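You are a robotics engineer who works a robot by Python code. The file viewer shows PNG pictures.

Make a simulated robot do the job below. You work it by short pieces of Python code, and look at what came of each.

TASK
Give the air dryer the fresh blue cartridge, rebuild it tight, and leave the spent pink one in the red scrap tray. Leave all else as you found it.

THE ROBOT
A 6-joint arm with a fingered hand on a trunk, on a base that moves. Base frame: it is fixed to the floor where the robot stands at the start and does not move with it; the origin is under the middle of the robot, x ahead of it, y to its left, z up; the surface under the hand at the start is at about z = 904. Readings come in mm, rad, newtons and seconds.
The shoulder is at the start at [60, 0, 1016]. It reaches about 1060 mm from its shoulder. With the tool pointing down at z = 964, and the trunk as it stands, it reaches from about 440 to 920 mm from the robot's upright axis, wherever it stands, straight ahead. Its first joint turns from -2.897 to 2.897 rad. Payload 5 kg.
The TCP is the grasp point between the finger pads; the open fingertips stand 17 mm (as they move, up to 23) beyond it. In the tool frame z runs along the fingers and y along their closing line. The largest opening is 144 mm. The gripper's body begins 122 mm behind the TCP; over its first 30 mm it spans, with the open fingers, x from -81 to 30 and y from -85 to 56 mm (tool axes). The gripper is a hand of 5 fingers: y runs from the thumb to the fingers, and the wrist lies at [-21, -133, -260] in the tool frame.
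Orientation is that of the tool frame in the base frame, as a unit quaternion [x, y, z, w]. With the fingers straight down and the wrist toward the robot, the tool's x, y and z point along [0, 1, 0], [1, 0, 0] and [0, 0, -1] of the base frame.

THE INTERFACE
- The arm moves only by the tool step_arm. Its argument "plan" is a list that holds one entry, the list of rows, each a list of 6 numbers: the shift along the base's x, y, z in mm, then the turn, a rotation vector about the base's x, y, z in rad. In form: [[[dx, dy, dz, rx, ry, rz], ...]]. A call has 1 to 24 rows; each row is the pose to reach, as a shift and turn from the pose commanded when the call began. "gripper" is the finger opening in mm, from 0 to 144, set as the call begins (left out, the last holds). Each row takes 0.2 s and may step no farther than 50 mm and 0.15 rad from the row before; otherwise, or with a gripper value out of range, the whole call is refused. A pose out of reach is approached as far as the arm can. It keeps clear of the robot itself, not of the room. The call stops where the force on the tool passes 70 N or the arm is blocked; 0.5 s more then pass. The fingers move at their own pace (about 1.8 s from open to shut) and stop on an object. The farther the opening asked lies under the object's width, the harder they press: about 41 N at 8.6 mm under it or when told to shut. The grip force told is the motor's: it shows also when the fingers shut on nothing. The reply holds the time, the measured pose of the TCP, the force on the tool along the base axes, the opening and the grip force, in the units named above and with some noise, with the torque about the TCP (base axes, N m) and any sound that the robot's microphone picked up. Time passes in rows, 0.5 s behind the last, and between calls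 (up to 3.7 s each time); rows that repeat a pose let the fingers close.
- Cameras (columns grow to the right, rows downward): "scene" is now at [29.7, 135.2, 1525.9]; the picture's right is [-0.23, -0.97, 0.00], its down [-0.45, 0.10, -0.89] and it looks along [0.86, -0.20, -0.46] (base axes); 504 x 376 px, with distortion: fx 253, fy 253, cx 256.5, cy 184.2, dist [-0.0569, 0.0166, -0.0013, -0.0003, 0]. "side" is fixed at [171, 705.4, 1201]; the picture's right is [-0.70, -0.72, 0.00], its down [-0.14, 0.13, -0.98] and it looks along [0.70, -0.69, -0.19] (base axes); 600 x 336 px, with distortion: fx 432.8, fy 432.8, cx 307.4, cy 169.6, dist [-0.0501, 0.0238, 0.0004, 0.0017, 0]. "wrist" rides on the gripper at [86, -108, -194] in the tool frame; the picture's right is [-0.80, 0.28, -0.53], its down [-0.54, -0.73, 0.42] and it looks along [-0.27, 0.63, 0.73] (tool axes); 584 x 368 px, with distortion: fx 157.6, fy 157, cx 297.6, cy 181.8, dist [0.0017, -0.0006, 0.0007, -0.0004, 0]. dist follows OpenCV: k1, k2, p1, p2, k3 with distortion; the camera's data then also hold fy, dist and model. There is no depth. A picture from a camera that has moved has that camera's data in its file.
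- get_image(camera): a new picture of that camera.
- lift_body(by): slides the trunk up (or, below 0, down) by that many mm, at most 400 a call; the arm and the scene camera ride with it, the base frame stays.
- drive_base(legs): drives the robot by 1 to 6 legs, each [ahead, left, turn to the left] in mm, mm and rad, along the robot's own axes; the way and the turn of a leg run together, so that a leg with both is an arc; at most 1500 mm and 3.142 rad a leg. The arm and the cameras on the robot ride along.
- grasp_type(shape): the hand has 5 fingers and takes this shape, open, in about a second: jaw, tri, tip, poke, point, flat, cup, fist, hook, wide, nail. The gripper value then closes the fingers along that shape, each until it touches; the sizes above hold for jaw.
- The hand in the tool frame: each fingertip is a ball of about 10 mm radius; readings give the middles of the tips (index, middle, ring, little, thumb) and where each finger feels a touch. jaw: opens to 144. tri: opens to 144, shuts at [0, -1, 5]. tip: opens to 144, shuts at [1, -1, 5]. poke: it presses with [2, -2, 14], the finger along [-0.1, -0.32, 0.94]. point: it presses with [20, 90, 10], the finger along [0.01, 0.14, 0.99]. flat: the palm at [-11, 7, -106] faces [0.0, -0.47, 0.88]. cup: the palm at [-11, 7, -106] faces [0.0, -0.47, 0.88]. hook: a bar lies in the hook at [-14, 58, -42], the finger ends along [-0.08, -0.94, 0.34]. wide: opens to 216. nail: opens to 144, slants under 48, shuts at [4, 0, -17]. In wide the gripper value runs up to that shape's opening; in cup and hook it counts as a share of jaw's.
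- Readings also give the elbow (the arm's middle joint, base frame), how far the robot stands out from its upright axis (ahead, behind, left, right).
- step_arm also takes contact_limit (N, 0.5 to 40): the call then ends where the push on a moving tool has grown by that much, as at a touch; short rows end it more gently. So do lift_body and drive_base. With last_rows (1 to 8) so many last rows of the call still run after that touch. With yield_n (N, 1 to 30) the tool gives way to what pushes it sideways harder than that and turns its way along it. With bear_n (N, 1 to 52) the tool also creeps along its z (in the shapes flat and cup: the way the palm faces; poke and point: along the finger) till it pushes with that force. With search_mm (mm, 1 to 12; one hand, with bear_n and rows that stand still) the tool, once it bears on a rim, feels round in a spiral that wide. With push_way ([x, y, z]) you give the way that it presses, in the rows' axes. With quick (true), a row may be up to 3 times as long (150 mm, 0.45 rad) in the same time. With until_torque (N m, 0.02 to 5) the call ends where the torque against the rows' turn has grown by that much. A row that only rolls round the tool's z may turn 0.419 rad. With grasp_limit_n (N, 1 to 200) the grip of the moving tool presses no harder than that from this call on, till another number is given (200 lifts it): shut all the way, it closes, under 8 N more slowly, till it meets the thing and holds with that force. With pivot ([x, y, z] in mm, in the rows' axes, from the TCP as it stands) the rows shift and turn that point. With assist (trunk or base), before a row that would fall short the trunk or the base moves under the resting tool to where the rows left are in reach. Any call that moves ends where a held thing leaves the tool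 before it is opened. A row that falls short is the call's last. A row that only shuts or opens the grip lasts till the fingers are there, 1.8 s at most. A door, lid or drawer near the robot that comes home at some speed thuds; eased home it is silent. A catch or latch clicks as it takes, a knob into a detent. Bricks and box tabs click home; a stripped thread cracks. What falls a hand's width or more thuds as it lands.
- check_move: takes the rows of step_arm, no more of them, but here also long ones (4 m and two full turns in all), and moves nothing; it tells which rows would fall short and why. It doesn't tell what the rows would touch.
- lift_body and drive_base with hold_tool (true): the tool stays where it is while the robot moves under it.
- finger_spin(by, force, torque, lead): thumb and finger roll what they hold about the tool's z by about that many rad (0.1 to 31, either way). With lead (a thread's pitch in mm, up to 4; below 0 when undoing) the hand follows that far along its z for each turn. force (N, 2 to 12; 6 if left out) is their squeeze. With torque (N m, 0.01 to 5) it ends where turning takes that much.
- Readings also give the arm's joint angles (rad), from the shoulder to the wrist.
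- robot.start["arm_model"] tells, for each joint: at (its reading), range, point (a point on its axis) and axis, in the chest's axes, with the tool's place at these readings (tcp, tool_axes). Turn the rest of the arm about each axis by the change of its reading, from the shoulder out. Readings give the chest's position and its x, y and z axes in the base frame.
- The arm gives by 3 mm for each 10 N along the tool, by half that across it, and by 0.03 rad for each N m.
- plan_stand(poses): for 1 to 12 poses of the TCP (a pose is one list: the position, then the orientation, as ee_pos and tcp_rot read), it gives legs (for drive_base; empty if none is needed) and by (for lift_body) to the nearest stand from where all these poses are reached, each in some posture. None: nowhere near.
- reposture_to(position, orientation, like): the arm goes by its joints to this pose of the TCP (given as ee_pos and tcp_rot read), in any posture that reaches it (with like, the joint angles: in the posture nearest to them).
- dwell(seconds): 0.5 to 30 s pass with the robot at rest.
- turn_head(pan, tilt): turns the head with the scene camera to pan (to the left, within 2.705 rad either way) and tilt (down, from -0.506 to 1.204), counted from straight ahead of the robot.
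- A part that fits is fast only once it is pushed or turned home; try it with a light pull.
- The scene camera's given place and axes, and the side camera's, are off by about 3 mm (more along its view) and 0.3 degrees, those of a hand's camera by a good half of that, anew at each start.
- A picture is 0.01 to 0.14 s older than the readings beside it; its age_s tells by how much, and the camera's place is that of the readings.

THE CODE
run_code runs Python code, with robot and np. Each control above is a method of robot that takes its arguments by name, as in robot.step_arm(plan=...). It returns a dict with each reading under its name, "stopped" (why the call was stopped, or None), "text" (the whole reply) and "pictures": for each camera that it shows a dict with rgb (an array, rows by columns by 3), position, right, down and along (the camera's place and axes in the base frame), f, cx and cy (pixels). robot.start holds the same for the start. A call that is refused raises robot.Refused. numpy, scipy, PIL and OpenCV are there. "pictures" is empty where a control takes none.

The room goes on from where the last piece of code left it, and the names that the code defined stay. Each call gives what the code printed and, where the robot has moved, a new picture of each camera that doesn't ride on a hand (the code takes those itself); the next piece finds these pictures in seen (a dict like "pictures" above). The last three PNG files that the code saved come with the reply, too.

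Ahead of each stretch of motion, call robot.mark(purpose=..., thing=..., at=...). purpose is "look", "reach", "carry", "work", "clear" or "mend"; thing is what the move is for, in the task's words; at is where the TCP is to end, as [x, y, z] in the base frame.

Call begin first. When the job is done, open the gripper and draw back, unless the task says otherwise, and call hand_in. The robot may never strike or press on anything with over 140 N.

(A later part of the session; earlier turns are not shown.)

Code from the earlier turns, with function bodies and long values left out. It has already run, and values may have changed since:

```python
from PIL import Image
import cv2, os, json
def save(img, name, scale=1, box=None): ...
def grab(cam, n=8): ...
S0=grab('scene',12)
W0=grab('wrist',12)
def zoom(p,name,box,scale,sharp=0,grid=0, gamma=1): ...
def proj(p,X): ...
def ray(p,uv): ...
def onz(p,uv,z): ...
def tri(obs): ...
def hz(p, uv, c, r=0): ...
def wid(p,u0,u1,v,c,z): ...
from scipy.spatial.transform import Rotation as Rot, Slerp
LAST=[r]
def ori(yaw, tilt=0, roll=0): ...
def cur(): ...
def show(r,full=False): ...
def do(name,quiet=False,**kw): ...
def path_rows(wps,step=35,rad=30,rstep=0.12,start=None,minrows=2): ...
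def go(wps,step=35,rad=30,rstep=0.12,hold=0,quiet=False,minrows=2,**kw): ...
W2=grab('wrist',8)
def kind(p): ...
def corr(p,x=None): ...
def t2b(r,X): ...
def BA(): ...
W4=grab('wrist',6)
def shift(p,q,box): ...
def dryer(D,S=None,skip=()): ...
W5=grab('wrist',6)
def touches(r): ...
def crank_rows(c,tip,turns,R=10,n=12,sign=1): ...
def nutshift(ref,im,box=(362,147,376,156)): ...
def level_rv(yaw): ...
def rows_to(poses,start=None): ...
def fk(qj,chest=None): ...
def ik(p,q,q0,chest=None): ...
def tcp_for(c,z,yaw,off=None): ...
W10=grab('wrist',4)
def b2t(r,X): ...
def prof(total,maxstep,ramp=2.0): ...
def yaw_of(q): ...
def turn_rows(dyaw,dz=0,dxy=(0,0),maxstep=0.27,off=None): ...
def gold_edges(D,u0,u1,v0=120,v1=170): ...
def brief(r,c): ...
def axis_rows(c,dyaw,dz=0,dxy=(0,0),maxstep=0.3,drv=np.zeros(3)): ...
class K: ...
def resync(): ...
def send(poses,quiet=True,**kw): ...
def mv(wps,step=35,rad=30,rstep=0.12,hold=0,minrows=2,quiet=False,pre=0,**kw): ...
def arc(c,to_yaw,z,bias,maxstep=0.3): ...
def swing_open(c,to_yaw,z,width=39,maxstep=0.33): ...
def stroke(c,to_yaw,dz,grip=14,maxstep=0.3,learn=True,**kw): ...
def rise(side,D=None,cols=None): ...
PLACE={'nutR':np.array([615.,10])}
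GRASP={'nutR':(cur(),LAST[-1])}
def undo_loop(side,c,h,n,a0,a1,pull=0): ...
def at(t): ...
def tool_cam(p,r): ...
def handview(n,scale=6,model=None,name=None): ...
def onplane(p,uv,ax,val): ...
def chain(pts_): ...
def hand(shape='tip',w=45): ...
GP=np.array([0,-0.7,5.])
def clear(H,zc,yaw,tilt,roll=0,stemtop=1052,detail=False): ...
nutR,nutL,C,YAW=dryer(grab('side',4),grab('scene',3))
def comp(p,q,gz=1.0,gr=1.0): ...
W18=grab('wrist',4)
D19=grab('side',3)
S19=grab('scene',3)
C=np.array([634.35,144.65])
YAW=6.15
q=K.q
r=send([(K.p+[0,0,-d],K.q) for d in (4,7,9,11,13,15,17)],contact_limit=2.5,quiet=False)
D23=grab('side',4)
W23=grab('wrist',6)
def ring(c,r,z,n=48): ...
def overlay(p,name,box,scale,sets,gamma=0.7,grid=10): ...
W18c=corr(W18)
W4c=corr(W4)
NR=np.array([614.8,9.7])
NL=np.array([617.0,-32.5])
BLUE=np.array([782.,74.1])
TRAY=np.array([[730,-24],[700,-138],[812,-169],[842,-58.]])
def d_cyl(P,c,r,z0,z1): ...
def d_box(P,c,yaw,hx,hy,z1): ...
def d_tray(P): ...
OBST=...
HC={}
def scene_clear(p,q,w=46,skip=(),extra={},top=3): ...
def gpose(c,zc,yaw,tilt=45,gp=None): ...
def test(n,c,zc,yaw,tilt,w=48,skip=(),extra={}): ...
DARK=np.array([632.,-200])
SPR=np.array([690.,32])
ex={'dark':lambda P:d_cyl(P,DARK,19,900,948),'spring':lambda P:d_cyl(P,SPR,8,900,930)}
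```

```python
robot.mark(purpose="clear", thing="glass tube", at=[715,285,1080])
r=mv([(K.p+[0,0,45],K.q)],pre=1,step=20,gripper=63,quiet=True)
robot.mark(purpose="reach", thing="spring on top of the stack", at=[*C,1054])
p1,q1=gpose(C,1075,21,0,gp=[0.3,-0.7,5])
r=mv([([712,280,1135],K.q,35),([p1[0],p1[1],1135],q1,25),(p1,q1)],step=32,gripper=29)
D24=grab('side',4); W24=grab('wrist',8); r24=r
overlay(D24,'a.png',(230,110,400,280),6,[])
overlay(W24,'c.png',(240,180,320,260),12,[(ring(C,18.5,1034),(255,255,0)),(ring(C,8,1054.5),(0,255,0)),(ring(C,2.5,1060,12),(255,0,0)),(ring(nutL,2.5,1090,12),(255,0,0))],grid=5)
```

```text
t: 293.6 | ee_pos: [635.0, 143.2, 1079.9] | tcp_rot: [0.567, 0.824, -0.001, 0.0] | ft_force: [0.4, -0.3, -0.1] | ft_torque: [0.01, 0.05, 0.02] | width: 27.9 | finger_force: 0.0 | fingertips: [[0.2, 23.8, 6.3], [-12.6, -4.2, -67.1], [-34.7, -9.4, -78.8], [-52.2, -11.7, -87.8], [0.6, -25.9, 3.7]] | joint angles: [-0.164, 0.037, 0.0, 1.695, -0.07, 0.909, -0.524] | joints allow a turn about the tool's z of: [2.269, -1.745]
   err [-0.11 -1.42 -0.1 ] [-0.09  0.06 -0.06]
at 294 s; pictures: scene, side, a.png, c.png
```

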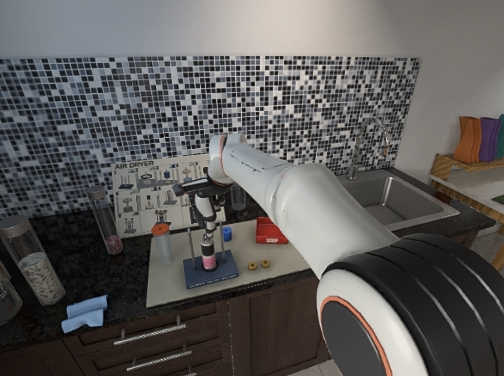

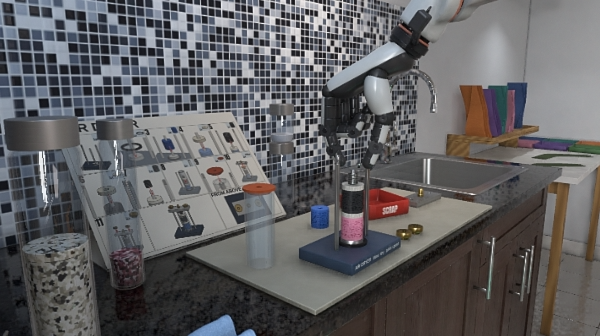

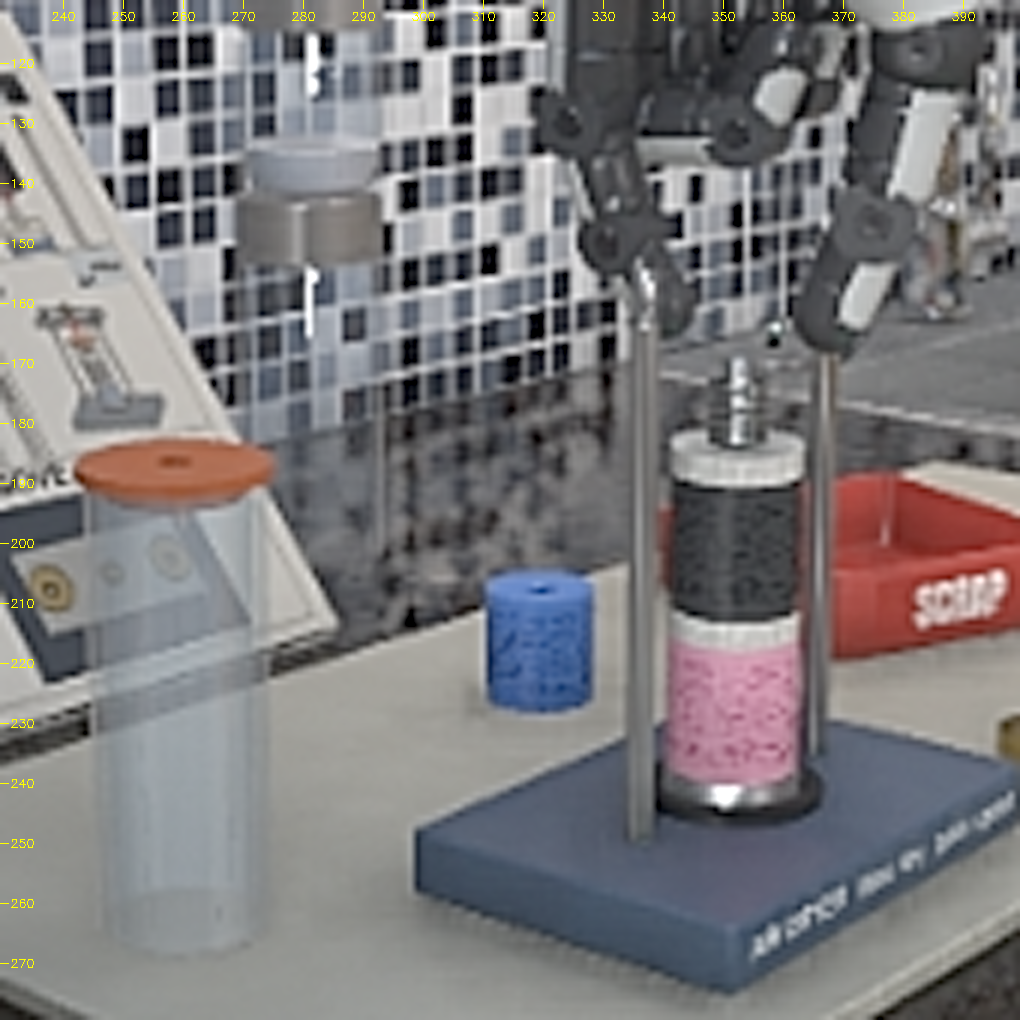

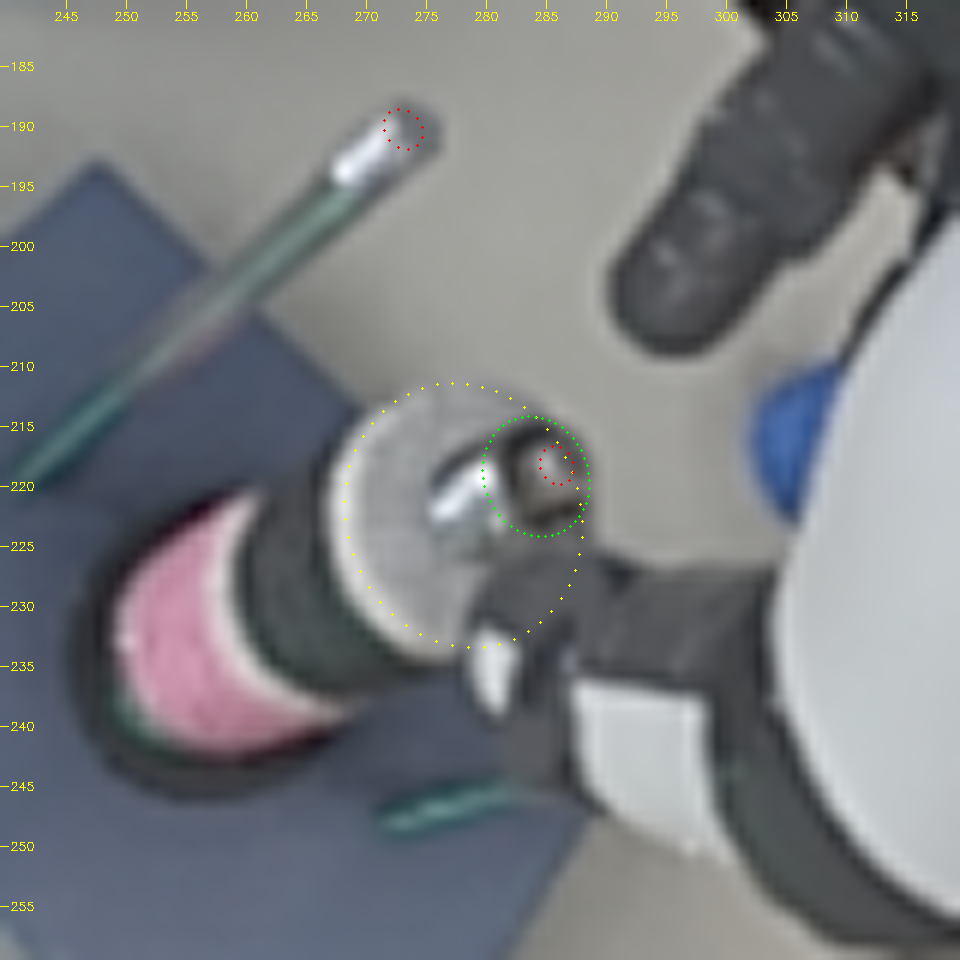

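```python
p2,q2=gpose(C,1049.3,21,0,gp=[0.3,-0.7,5])
r=mv([comp(p2,q2,0.6,0.5)],step=8,contact_limit=3,gripper=25,quiet=True); brief(r,C)
r=send([(K.p,K.q)],gripper=0,grasp_limit_n=8,quiet=False); print(touches(r))
D25=grab('side',3); W25=grab('wrist',8); r25=r
GRASP['spring_up']=(K.p.copy(),K.q,cur())
overlay(D25,'a.png',(320,140,390,200),12,[],grid=5)
T=touches(r)
if T and T[0] is not None and T[4] is not None and 10<r['width']<20:
    robot.mark(purpose="carry", thing="spring to the mat", at=[*SPR,928])
    r=send([(K.p+[0,0,d],K.q) for d in (3,8,13,18,23,28,33,38)],contact_limit=4); brief(r,C)
    D26=grab('side',3); W26=grab('wrist',8); r26=r
    overlay(D26,'b.png',(320,120,390,200),12,[],grid=5)
    overlay(W26,'c.png',(250,185,320,255),12,[],grid=5)
```

```text
t 295.4 yaw 15 exy [ 1.4  -0.76] z 1054.1 F [0.0, 0.4, -0.8] Tz -0.01 w 23.7 touch []  
t: 296.7 | ee_pos: [636.3, 143.6, 1054.2] | tcp_rot: [0.567, 0.824, -0.001, 0.0] | ft_force: [-0.1, 0.5, -0.2] | mean force: [-0.03, -0.09, 0.06] | ft_torque: [0.01, 0.02, 0.02] | width: 15.4 | finger_force: 7.8 | fingertips: [[1.0, 17.3, 4.9], [-11.7, -6.0, -75.1], [-34.6, -9.4, -84.5], [-51.0, -9.4, -94.5], [-0.8, -17.7, 3.3]] | touch: [[1.4, 8.6, 4.6], -, -, -, [-2.7, -7.4, 4.0]] | joint angles: [-0.166, 0.045, 0.0, 1.749, -0.038, 0.836, -0.513] | joints allow a turn about the tool's z of: [2.269, -1.745]
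[array([ 643.83,  147.97, 1049.58]), None, None, None, array([ 630.35,  138.43, 1050.22])]
  t 298.6 yaw 15 exy [1.   0.84] z 1092.4 F [0.1, -0.2, -0.1] Tz -0.04 w 14.5 touch [[1.0, 10.0, 5.3], [-0.6, -7.7, 4.4]]
at 299 s; pictures: scene, side, a.png, b.png, c.png
```

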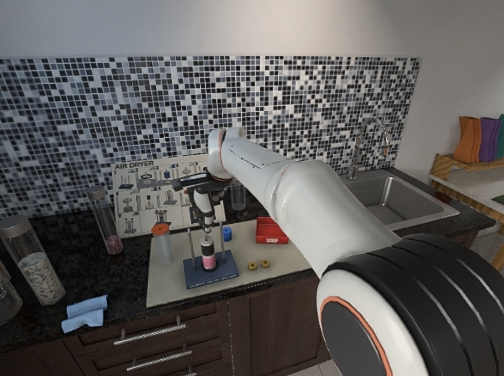

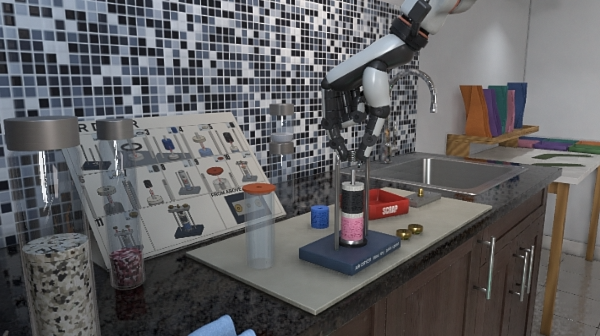

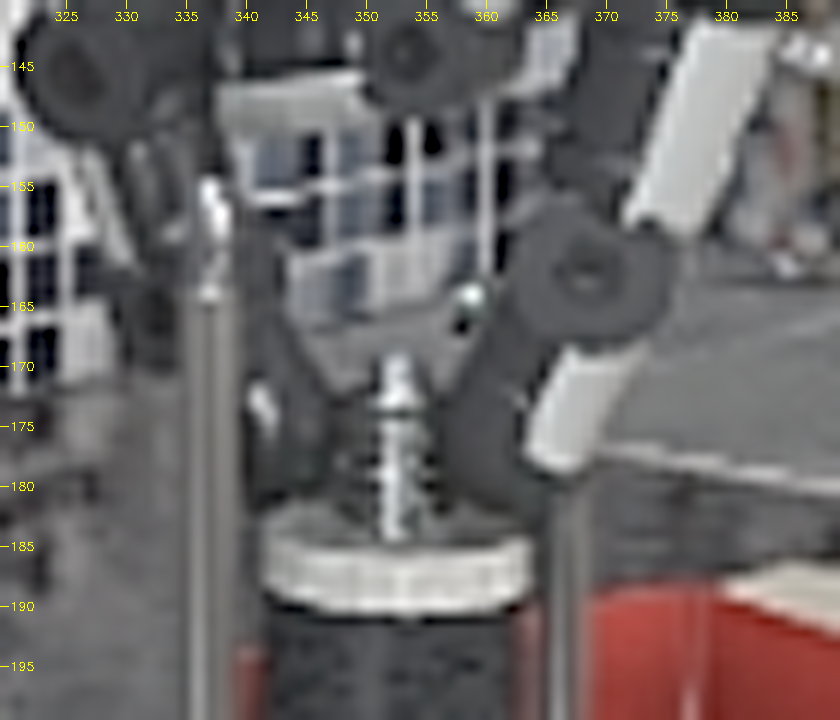

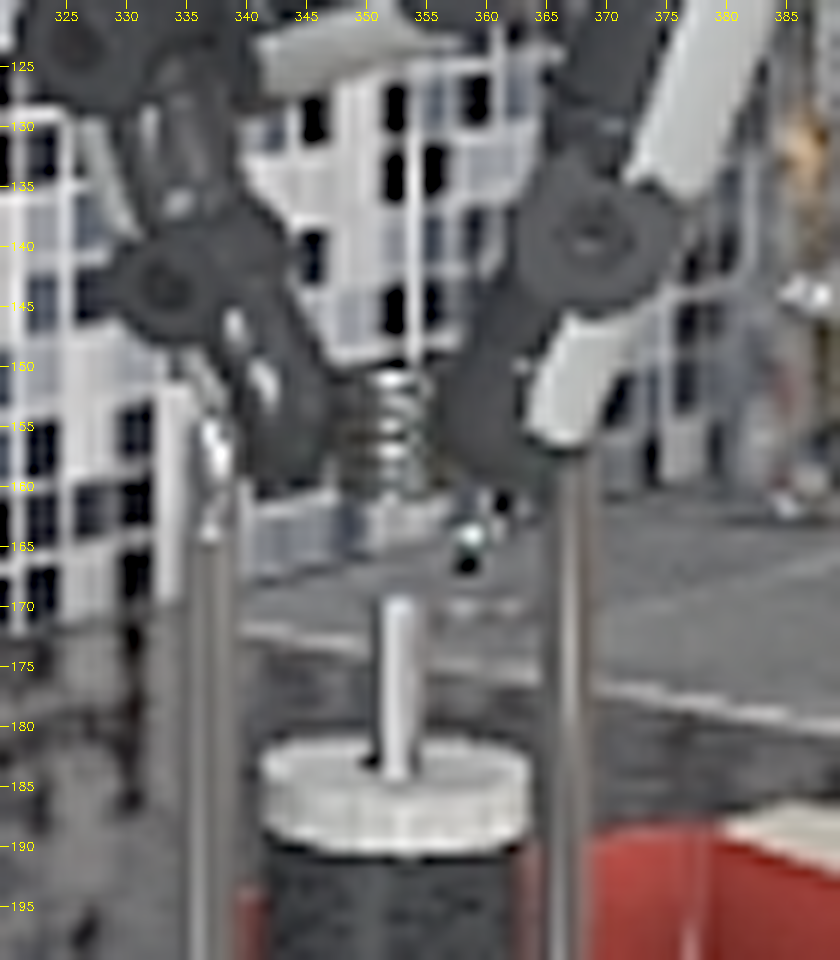

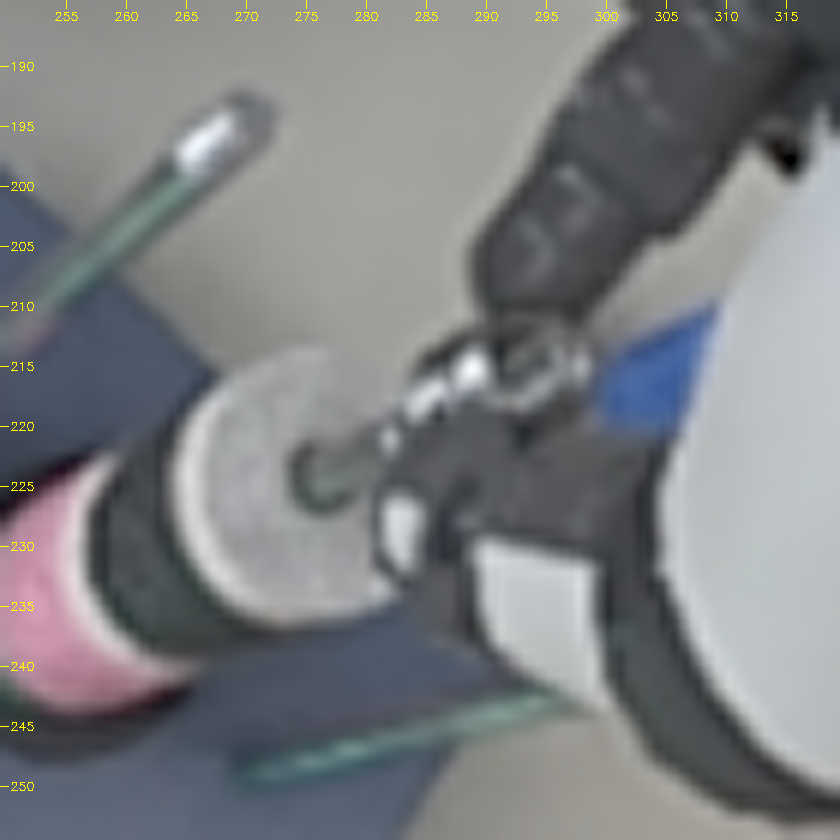

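```python
p1,q1=gpose(SPR,930,10,0,gp=[0.3,0,5])
r=mv([(K.p+[2,0,38],K.q,20),([p1[0],p1[1],1130],q1,45),(p1,q1)],step=34)
r=send([(K.p+[0,0,-d],K.q) for d in (3,5,7,9,11,13)],contact_limit=1.8,quiet=False)
GRASP['spring']=(cur(),LAST[-1])
W27=grab('wrist',8); S27=grab('scene',3)
overlay(W27,'c.png',(240,175,330,265),10,[],grid=5)
```

```text
t: 301.7 | ee_pos: [690.2, 29.4, 934.2] | tcp_rot: [0.641, 0.768, 0.001, -0.004] | ft_force: [0.4, 0.1, 0.3] | ft_torque: [0.01, 0.0, 0.01] | width: 16.0 | finger_force: 8.1 | fingertips: [[1.0, 17.3, 4.9], [-12.3, -2.4, -82.9], [-35.5, -5.6, -93.3], [-51.5, -8.0, -99.5], [-0.7, -15.7, 2.8]] | touch: [[1.6, 9.8, 6.0], -, -, -, [-1.7, -7.5, 3.8]] | joint angles: [0.033, 0.237, 0.0, 1.817, 0.15, 0.548, -0.567] | joints allow a turn about the tool's z of: [0.0, -1.92]
   err [ 0.15 -2.3  -0.8 ] [0.38 0.28 0.3 ]
t: 303.3 | ee_pos: [690.3, 29.8, 925.2] | tcp_rot: [0.642, 0.767, 0.001, -0.002] | ft_force: [0.0, -0.6, 0.6] | ft_torque: [-0.03, -0.05, 0.01] | width: 15.8 | finger_force: 8.0 | fingertips: [[1.0, 17.3, 4.9], [-12.3, -2.4, -82.9], [-35.5, -5.6, -93.3], [-51.5, -8.0, -99.5], [0.5, -17.2, 3.5]] | touch: [[2.2, 10.0, 6.0], -, -, -, [-1.1, -8.0, 4.3]] | joint angles: [0.033, 0.246, 0.0, 1.826, 0.169, 0.525, -0.574] | joints allow a turn about the tool's z of: [0.0, -1.92] | stopped in row 6: the force on the tool changed by as much as was asked; the commanded pose now lies on the row's line, as far along as the tool got
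at 303 s; pictures: scene, side, c.png
```

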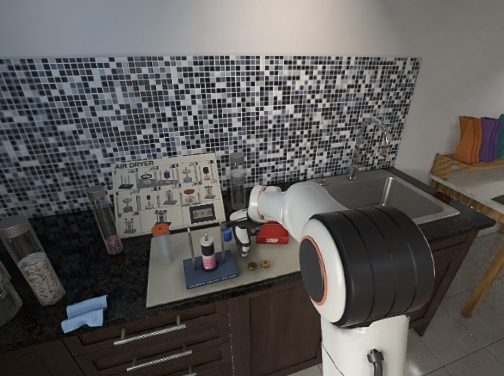

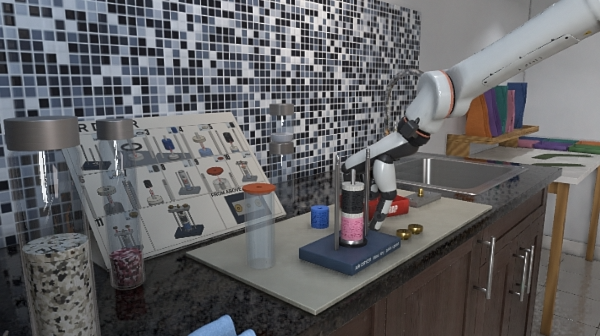

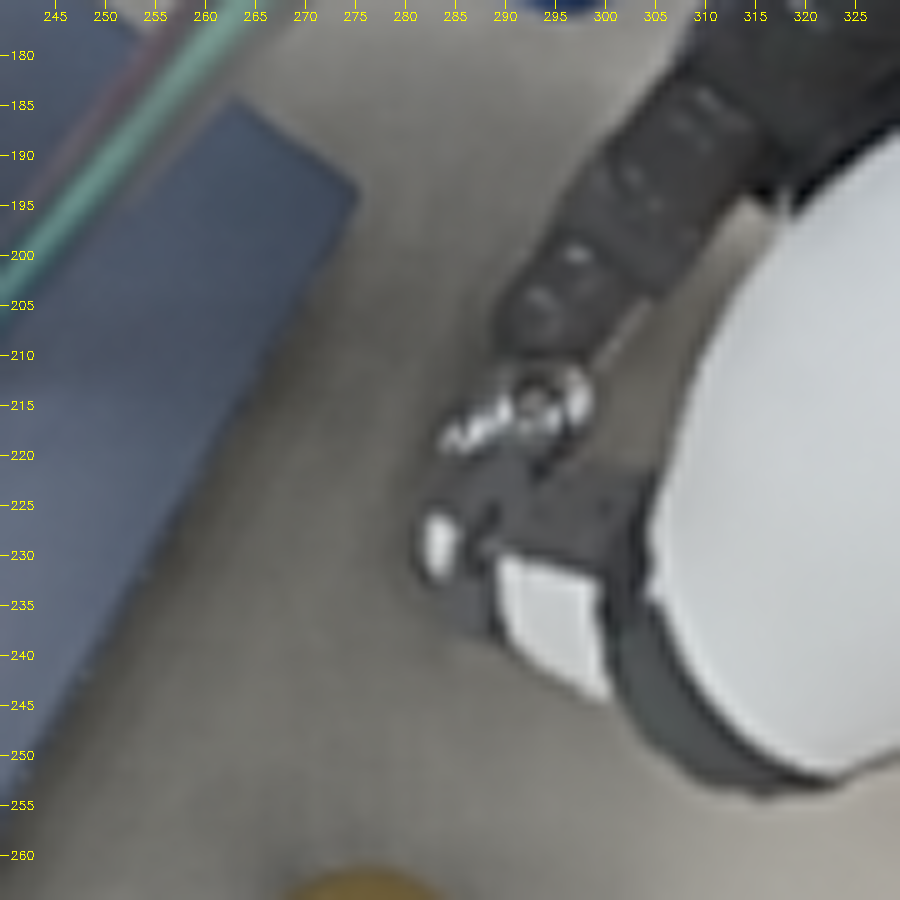

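```python
OBST['spring']=lambda P:d_cyl(P,SPR,8,900,930)
def check(wps,w=46,skip=(),step=35,rad=30,rstep=0.12,start=None):
    start=start or (K.p,K.q)
    rows=path_rows(wps,step,rad,rstep,start=start); worst=[]; j=LAST[-1]['joint angles']; js=[]
    for i,x in enumerate(rows):
        p=start[0]+x[:3]; q=Rot.from_rotvec(x[3:])*start[1]
        worst.append((scene_clear(p,q,w,skip,top=1)[0],i)); j,e=ik(p,q,j); js.append(j)
    js=np.array(js); print('rows',len(rows),'worst',sorted(worst)[:3],'min q6',js[:,5].min(),'min q4',js[:,3].min(),'max dq',abs(np.diff(js,axis=0)).max())
    return sorted(worst)[0][0][0]
robot.mark(purpose="clear", thing="spring", at=[690,30,960])
r=mv([(K.p+[0,0,28],K.q)],pre=1,step=14,gripper=30,quiet=True)
TY,TT=35,46
p1,q1=gpose(C,1075,TY,TT)
wps=[([690,25,1060],ori(14,12),45),([p1[0]+8,p1[1]-15,1140],q1,25),([p1[0],p1[1],1120],q1,10),(p1,q1)]
robot.mark(purpose="reach", thing="upper felt disc", at=gpose(C,1033,TY,TT)[0].tolist())
if check(wps,50,skip=('mat','spring'),step=32)>9:
    r=mv(wps,step=32,gripper=50)
    D28=grab('side',4); W28=grab('wrist',8); r28=r; S28=grab('scene',3)
    overlay(D28,'a.png',(300,90,450,260),6,[])
    overlay(W28,'c.png',(230,150,340,260),9,[(ring(C,18.5,1034.5),(255,255,0)),(ring(C,3,1060,12),(255,0,0)),(ring(nutL,2.5,1090,12),(255,0,0)),(ring(nutR,2.5,1090,12),(255,0,0))],grid=5)
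    zoom(S28,'b.png',(170,190,300,295),8,0.6,grid=10)
```

```text
rows 14 worst [((15.1, 'rodR', 'thumb'), 13), ((16.5, 'rodR', 'thumb'), 12), ((18.0, 'rodR', 'thumb'), 7)] min q6 0.6171990410692156 min q4 1.25405894676297 max dq 0.16386451307355454
t: 308.6 | ee_pos: [636.4, 143.6, 1079.3] | tcp_rot: [0.426, 0.816, 0.182, -0.346] | ft_force: [0.8, -1.0, -0.7] | ft_torque: [0.02, 0.02, -0.02] | width: 49.7 | finger_force: 0.0 | fingertips: [[0.1, 35.2, 5.9], [-12.2, -5.3, -66.5], [-35.2, -9.6, -78.0], [-50.3, -11.2, -87.7], [-0.1, -36.0, 3.3]] | joint angles: [0.169, 0.431, 0.0, 1.417, 0.504, 1.667, -1.25] | joints allow a turn about the tool's z of: [1.92, -1.222]
   err [-0.59  1.49  0.83] [ 0.09 -0.09 -0.19]
at 309 s; pictures: scene, side, a.png, c.png, b.png
```

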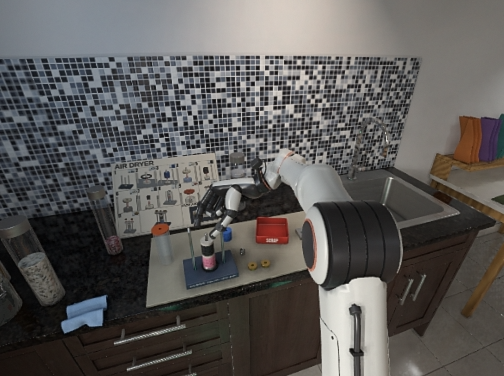

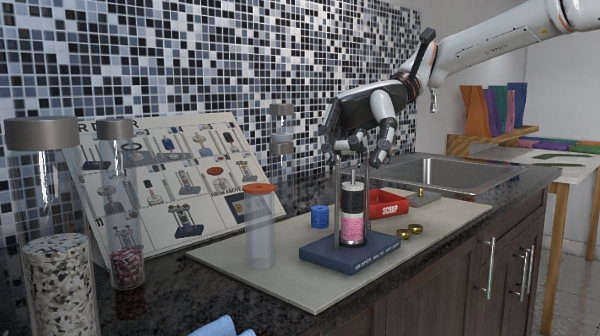

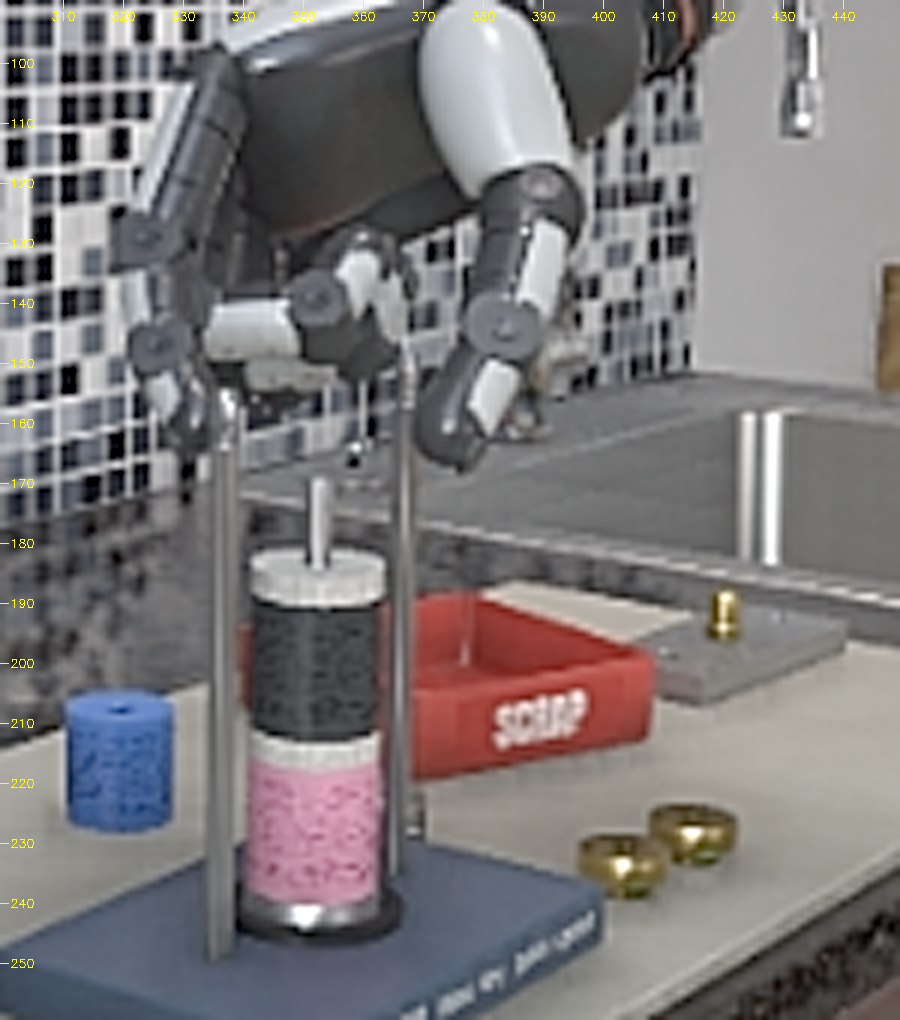

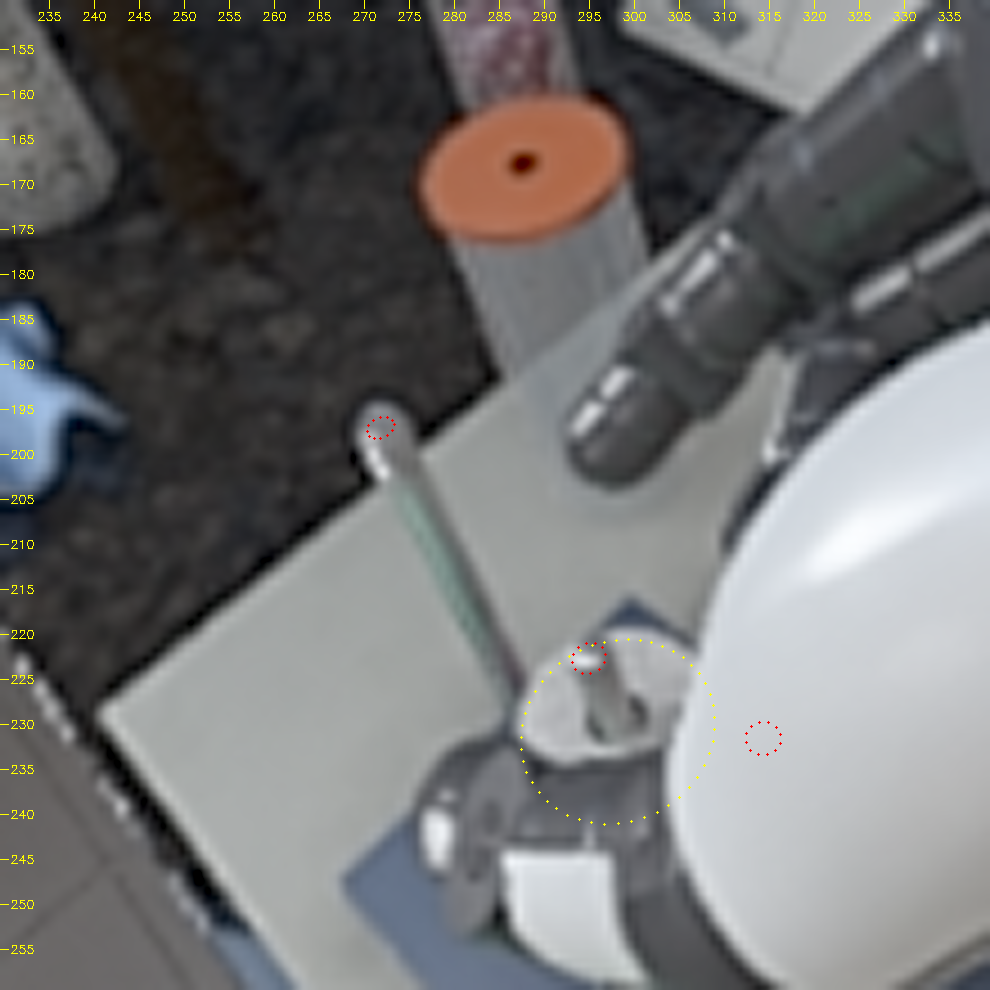

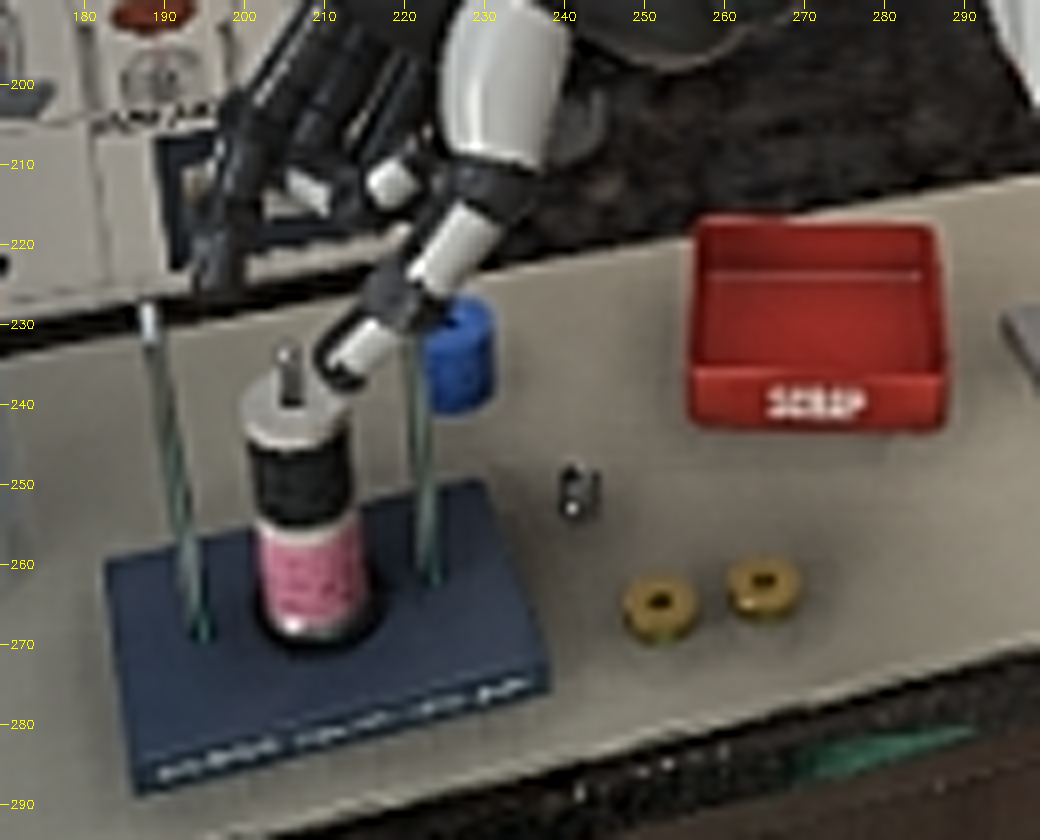

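```python
GP=np.array([0.2,-0.4,4.8])
p2,q2=gpose(C,1033,TY,TT)
r=mv([comp(p2,q2,0.8,0.5)],step=8,contact_limit=3,gripper=46,quiet=True)
def gp_now(gp=None): 
    return t2b(LAST[-1],GP if gp is None else gp)
print(r['stopped'],gp_now(),r['ft_force'],r.get('touch'),[t2b(r,r['fingertips'][i]) for i in (0,4)])
D29=grab('side',4); W29=grab('wrist',8)
tips=np.array([t2b(r,r['fingertips'][i]) for i in (0,4)])
overlay(D29,'a.png',(315,140,395,215),12,[(tips,(255,0,0)),(ring(C,18.5,1034.5),(255,255,0))],grid=5)
overlay(W29,'c.png',(250,170,330,250),11,[(tips,(255,0,0)),(ring(C,18.5,1035.5),(255,255,0)),(ring(C,3,1061,12),(255,0,0))],grid=5)
```

```text
None [ 634.33  144.62 1033.1 ] [0.0, 1.3, 0.3] None [array([ 661.88,  164.21, 1032.29]), array([ 607.27,  125.56, 1033.07])]
at 311 s; pictures: scene, side, a.png, c.png
```

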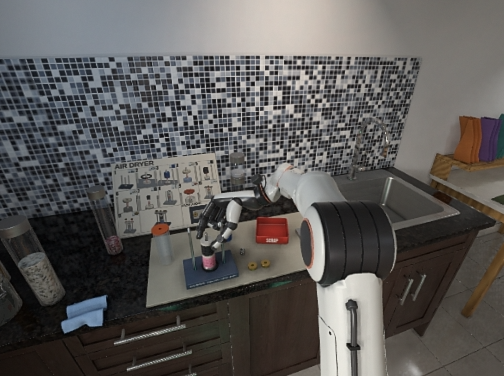

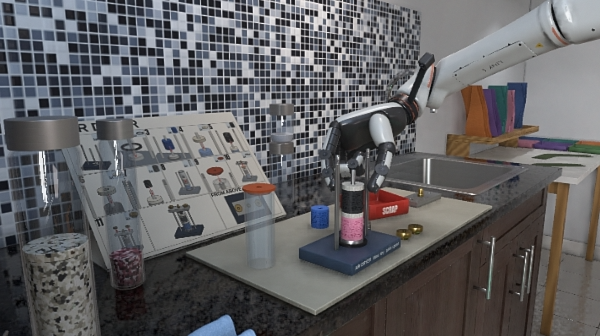

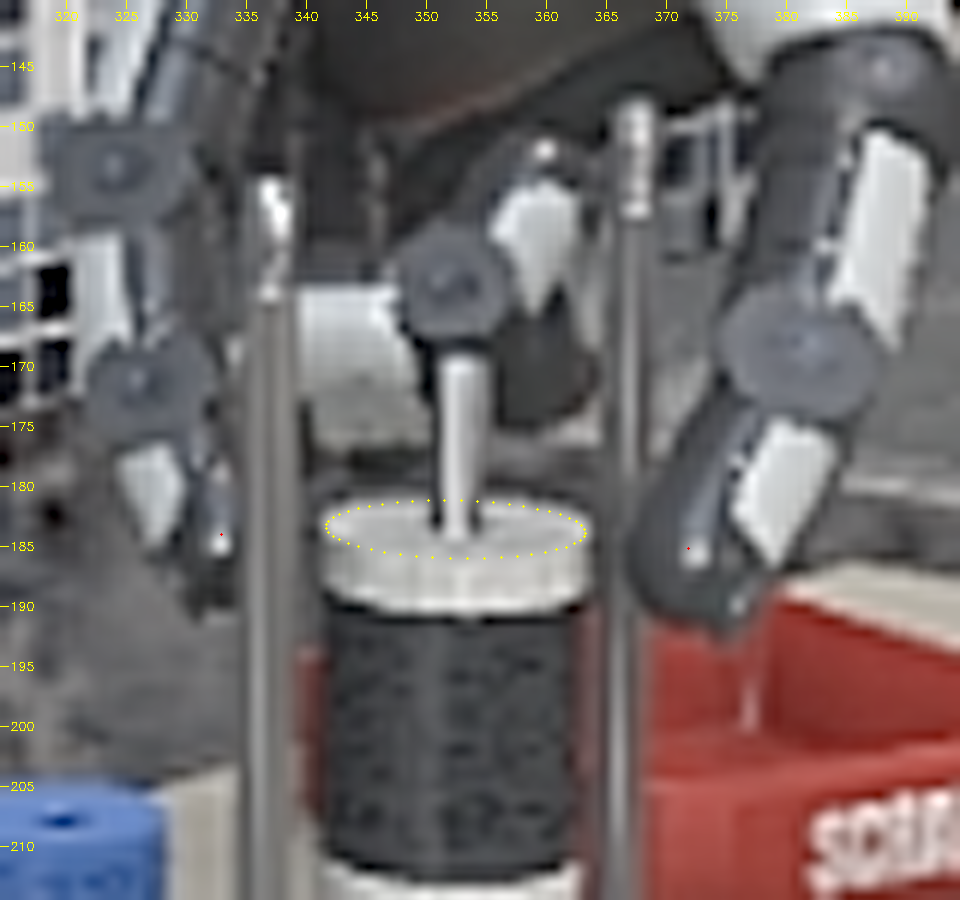

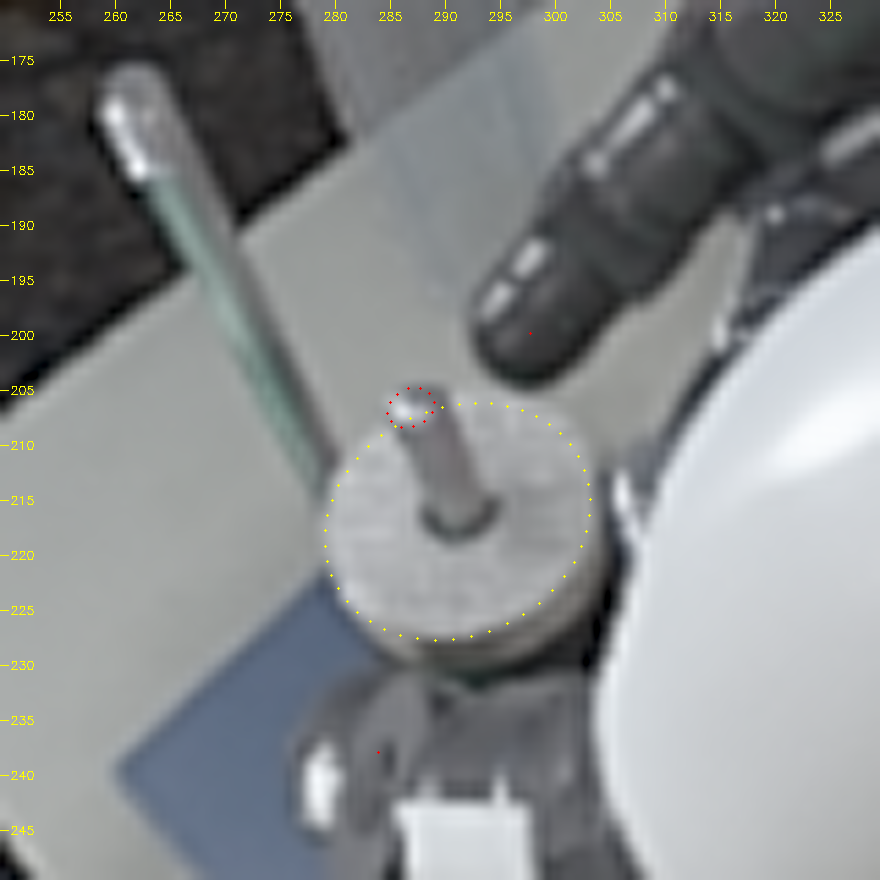

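```python
r=send([(K.p,K.q)],gripper=0,grasp_limit_n=8,quiet=False); T=touches(r); print(T)
GRASP['disc2_up']=(K.p.copy(),K.q,cur()); W30=grab('wrist',8); r30=r
if T and T[0] is not None and T[4] is not None and 28<r['width']<40:
    robot.mark(purpose="carry", thing="upper felt disc onto the loose nut", at=gpose(NR,929,18,TT)[0].tolist())
    r=send([(K.p+[0,0,d],K.q) for d in (3,8,14,20,26,32,38,44)],contact_limit=4,quiet=False)
    D31=grab('side',3); W31=grab('wrist',8); r31=r
    overlay(D31,'b.png',(315,130,395,215),11,[],grid=5)
    a=overlay(W30,'c.png',(260,185,320,245),11,[],grid=5); b=overlay(W31,'c.png',(260,185,320,245),11,[],grid=5)
    Image.fromarray(np.hstack([a,b])).save('c.png')
```

```text
t: 312.4 | ee_pos: [637.4, 141.5, 1035.7] | tcp_rot: [0.426, 0.816, 0.182, -0.345] | ft_force: [-0.2, 0.8, 0.6] | mean force: [0.29, 0.16, 0.24] | ft_torque: [-0.01, 0.0, -0.02] | width: 31.5 | finger_force: 7.9 | fingertips: [[0.4, 25.5, 5.7], [-11.5, -4.8, -74.2], [-35.7, -9.1, -85.6], [-51.5, -10.4, -94.8], [0.7, -28.7, 4.3]] | touch: [[-1.3, 18.2, 4.5], -, -, -, [-0.1, -20.0, 4.5]] | joint angles: [0.171, 0.463, 0.0, 1.48, 0.548, 1.602, -1.306] | joints allow a turn about the tool's z of: [2.094, -1.222]
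[array([ 651.03,  153.8 , 1031.69]), None, None, None, array([ 619.18,  132.69, 1032.44])]
t: 314.7 | ee_pos: [637.8, 141.0, 1079.4] | tcp_rot: [0.426, 0.817, 0.181, -0.345] | ft_force: [0.1, 0.0, -1.4] | ft_torque: [0.02, 0.01, 0.07] | width: 31.5 | finger_force: 8.1 | fingertips: [[0.3, 25.8, 5.7], [-11.9, -3.2, -82.4], [-35.6, -7.3, -92.3], [-51.7, -8.2, -100.4], [0.6, -27.8, 4.1]] | touch: [[-1.5, 17.9, 5.0], -, -, -, [-0.4, -20.7, 3.5]] | joint angles: [0.171, 0.435, 0.0, 1.412, 0.501, 1.669, -1.25] | joints allow a turn about the tool's z of: [1.92, -1.047]
at 315 s; pictures: scene, side, b.png, c.png
```

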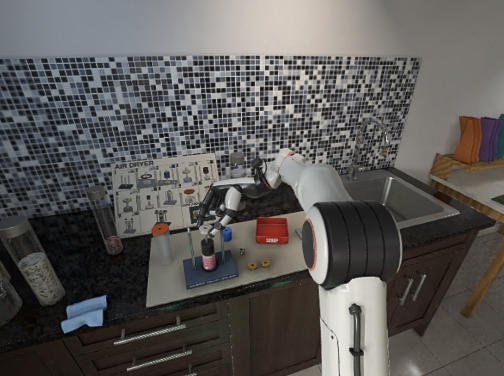

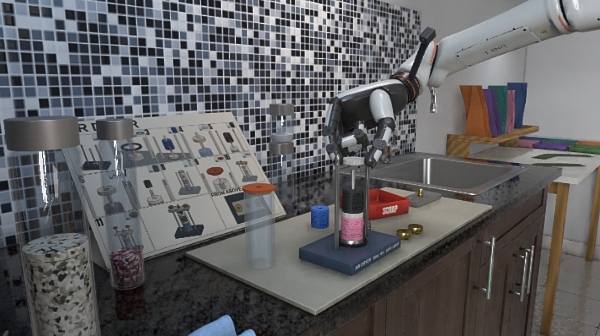

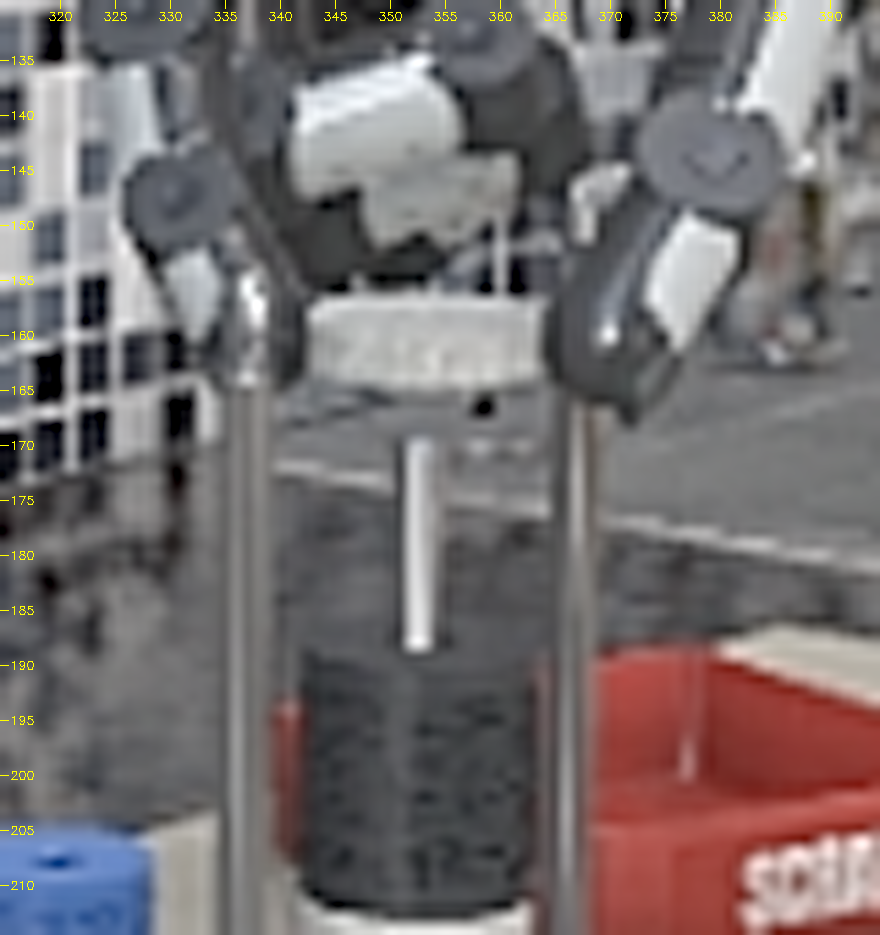

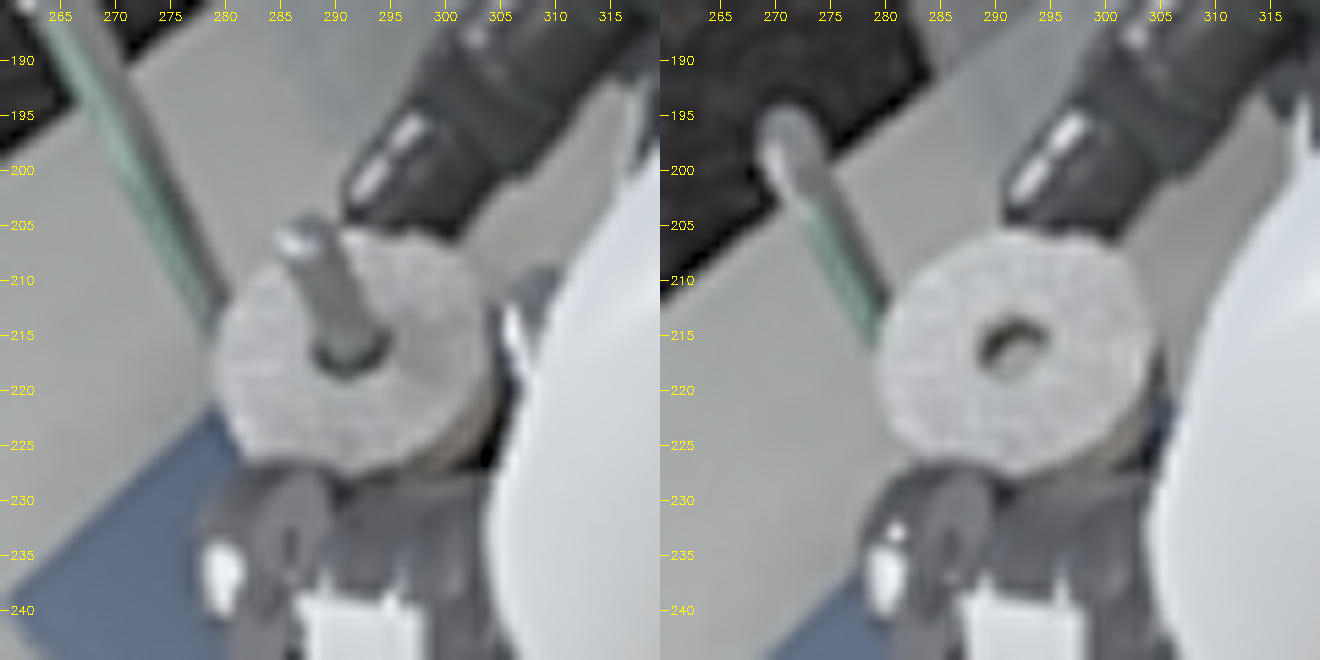

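```python
HELD=[None]
def hold_part(r,c,z0,z1,rad):
    P=np.vstack([ring(c,rad-3,z,16) for z in np.linspace(z0+3,z1-3,4)]); HELD[0]=np.array([b2t(r,x) for x in P])
def scene_clear(p,q,w=46,skip=(),extra={},top=3):
    if w not in HC:
        X,rad,L=hand('tip',w); HC[w]=(np.vstack([X,[[86,-108,-194],[50,-108,-205]]]),np.r_[rad,28,15],np.r_[L,['cam','cam']])
    X,rad,L=HC[w]
    if HELD[0] is not None: X=np.vstack([X,HELD[0]]); rad=np.r_[rad,np.full(len(HELD[0]),3.5)]; L=np.r_[L,['part']*len(HELD[0])]
    P=q.apply(X)+p; out=[]
    for n,f in {**OBST,**extra}.items():
        if n in skip: continue
        d=f(P)-rad; out.append((round(float(d.min()),1),n,str(L[d.argmin()])))
    return sorted(out)[:top]
hold_part(r30,C,1027.5,1035.5,19)
NR=np.array([614.9,10.0]); NL=np.array([616.5,-32.6])
gpd=np.array([-0.3,-1.0,4.5])
p1,q1=gpose(NR,935,18,TT,gp=gpd)
wps=[(K.p+[0,0,52],K.q,18),([p1[0],p1[1],1131],q1,55),(p1,q1)]
if check(wps,38,skip=('NR','stem'),step=34)>6:
    r=mv(wps,step=34)
    D32=grab('side',3); W32=grab('wrist',8); S32=grab('scene',3)
    overlay(D32,'b.png',(370,180,450,255),11,[(ring(NR,15,923),(255,255,0))],grid=5)
    overlay(W32,'c.png',(260,185,330,255),11,[(ring(NR,15,923),(255,255,0)),(ring(NL,15,923),(255,255,0))],grid=5)
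    overlay(S32,'a.png',(225,225,300,285),12,[(ring(NR,15,923),(255,255,0))],grid=5)
    print(gp_now(gpd))
```

```text
rows 14 worst [((5.6, 'NL', 'part'), 13), ((7.5, 'NL', 'part'), 12), ((13.2, 'rodR', 'thumb'), 0)] min q6 1.4046082622007496 min q4 1.3221869648994649 max dq 0.06295022134460981
at 315 s; pictures: none, as the robot has not moved
```

```python
r=mv(wps,step=34)
D32=grab('side',3); W32=grab('wrist',8); S32=grab('scene',3)
overlay(D32,'b.png',(370,180,450,255),11,[(ring(NR,15,923),(255,255,0))],grid=5)
overlay(W32,'c.png',(260,185,330,255),11,[(ring(NR,15,923),(255,255,0)),(ring(NL,15,923),(255,255,0))],grid=5)
overlay(S32,'a.png',(225,225,300,285),12,[(ring(NR,15,923),(255,255,0))],grid=5)
print(gp_now(gpd))
```

```text
t: 318.6 | ee_pos: [616.4, 9.7, 938.9] | tcp_rot: [0.543, 0.744, 0.228, -0.316] | ft_force: [-0.1, 0.4, 0.3] | ft_torque: [-0.01, 0.02, -0.01] | width: 33.3 | finger_force: 3.9 | fingertips: [[0.3, 25.8, 5.7], [-12.2, -3.6, -79.3], [-35.5, -7.8, -88.4], [-52.4, -8.7, -97.1], [-0.8, -28.7, 3.7]] | touch: [[-1.4, 17.6, 4.6], -, -, -, [-1.2, -20.7, 3.7]] | joint angles: [0.428, 0.442, 0.0, 1.768, 0.709, 1.4, -1.45] | joints allow a turn about the tool's z of: [2.618, -1.222]
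   err [-0.39  2.27  0.56] [-0.2   0.17 -0.15]
[614.51  12.26 935.55]
at 319 s; pictures: scene, side, b.png, c.png, a.png
```

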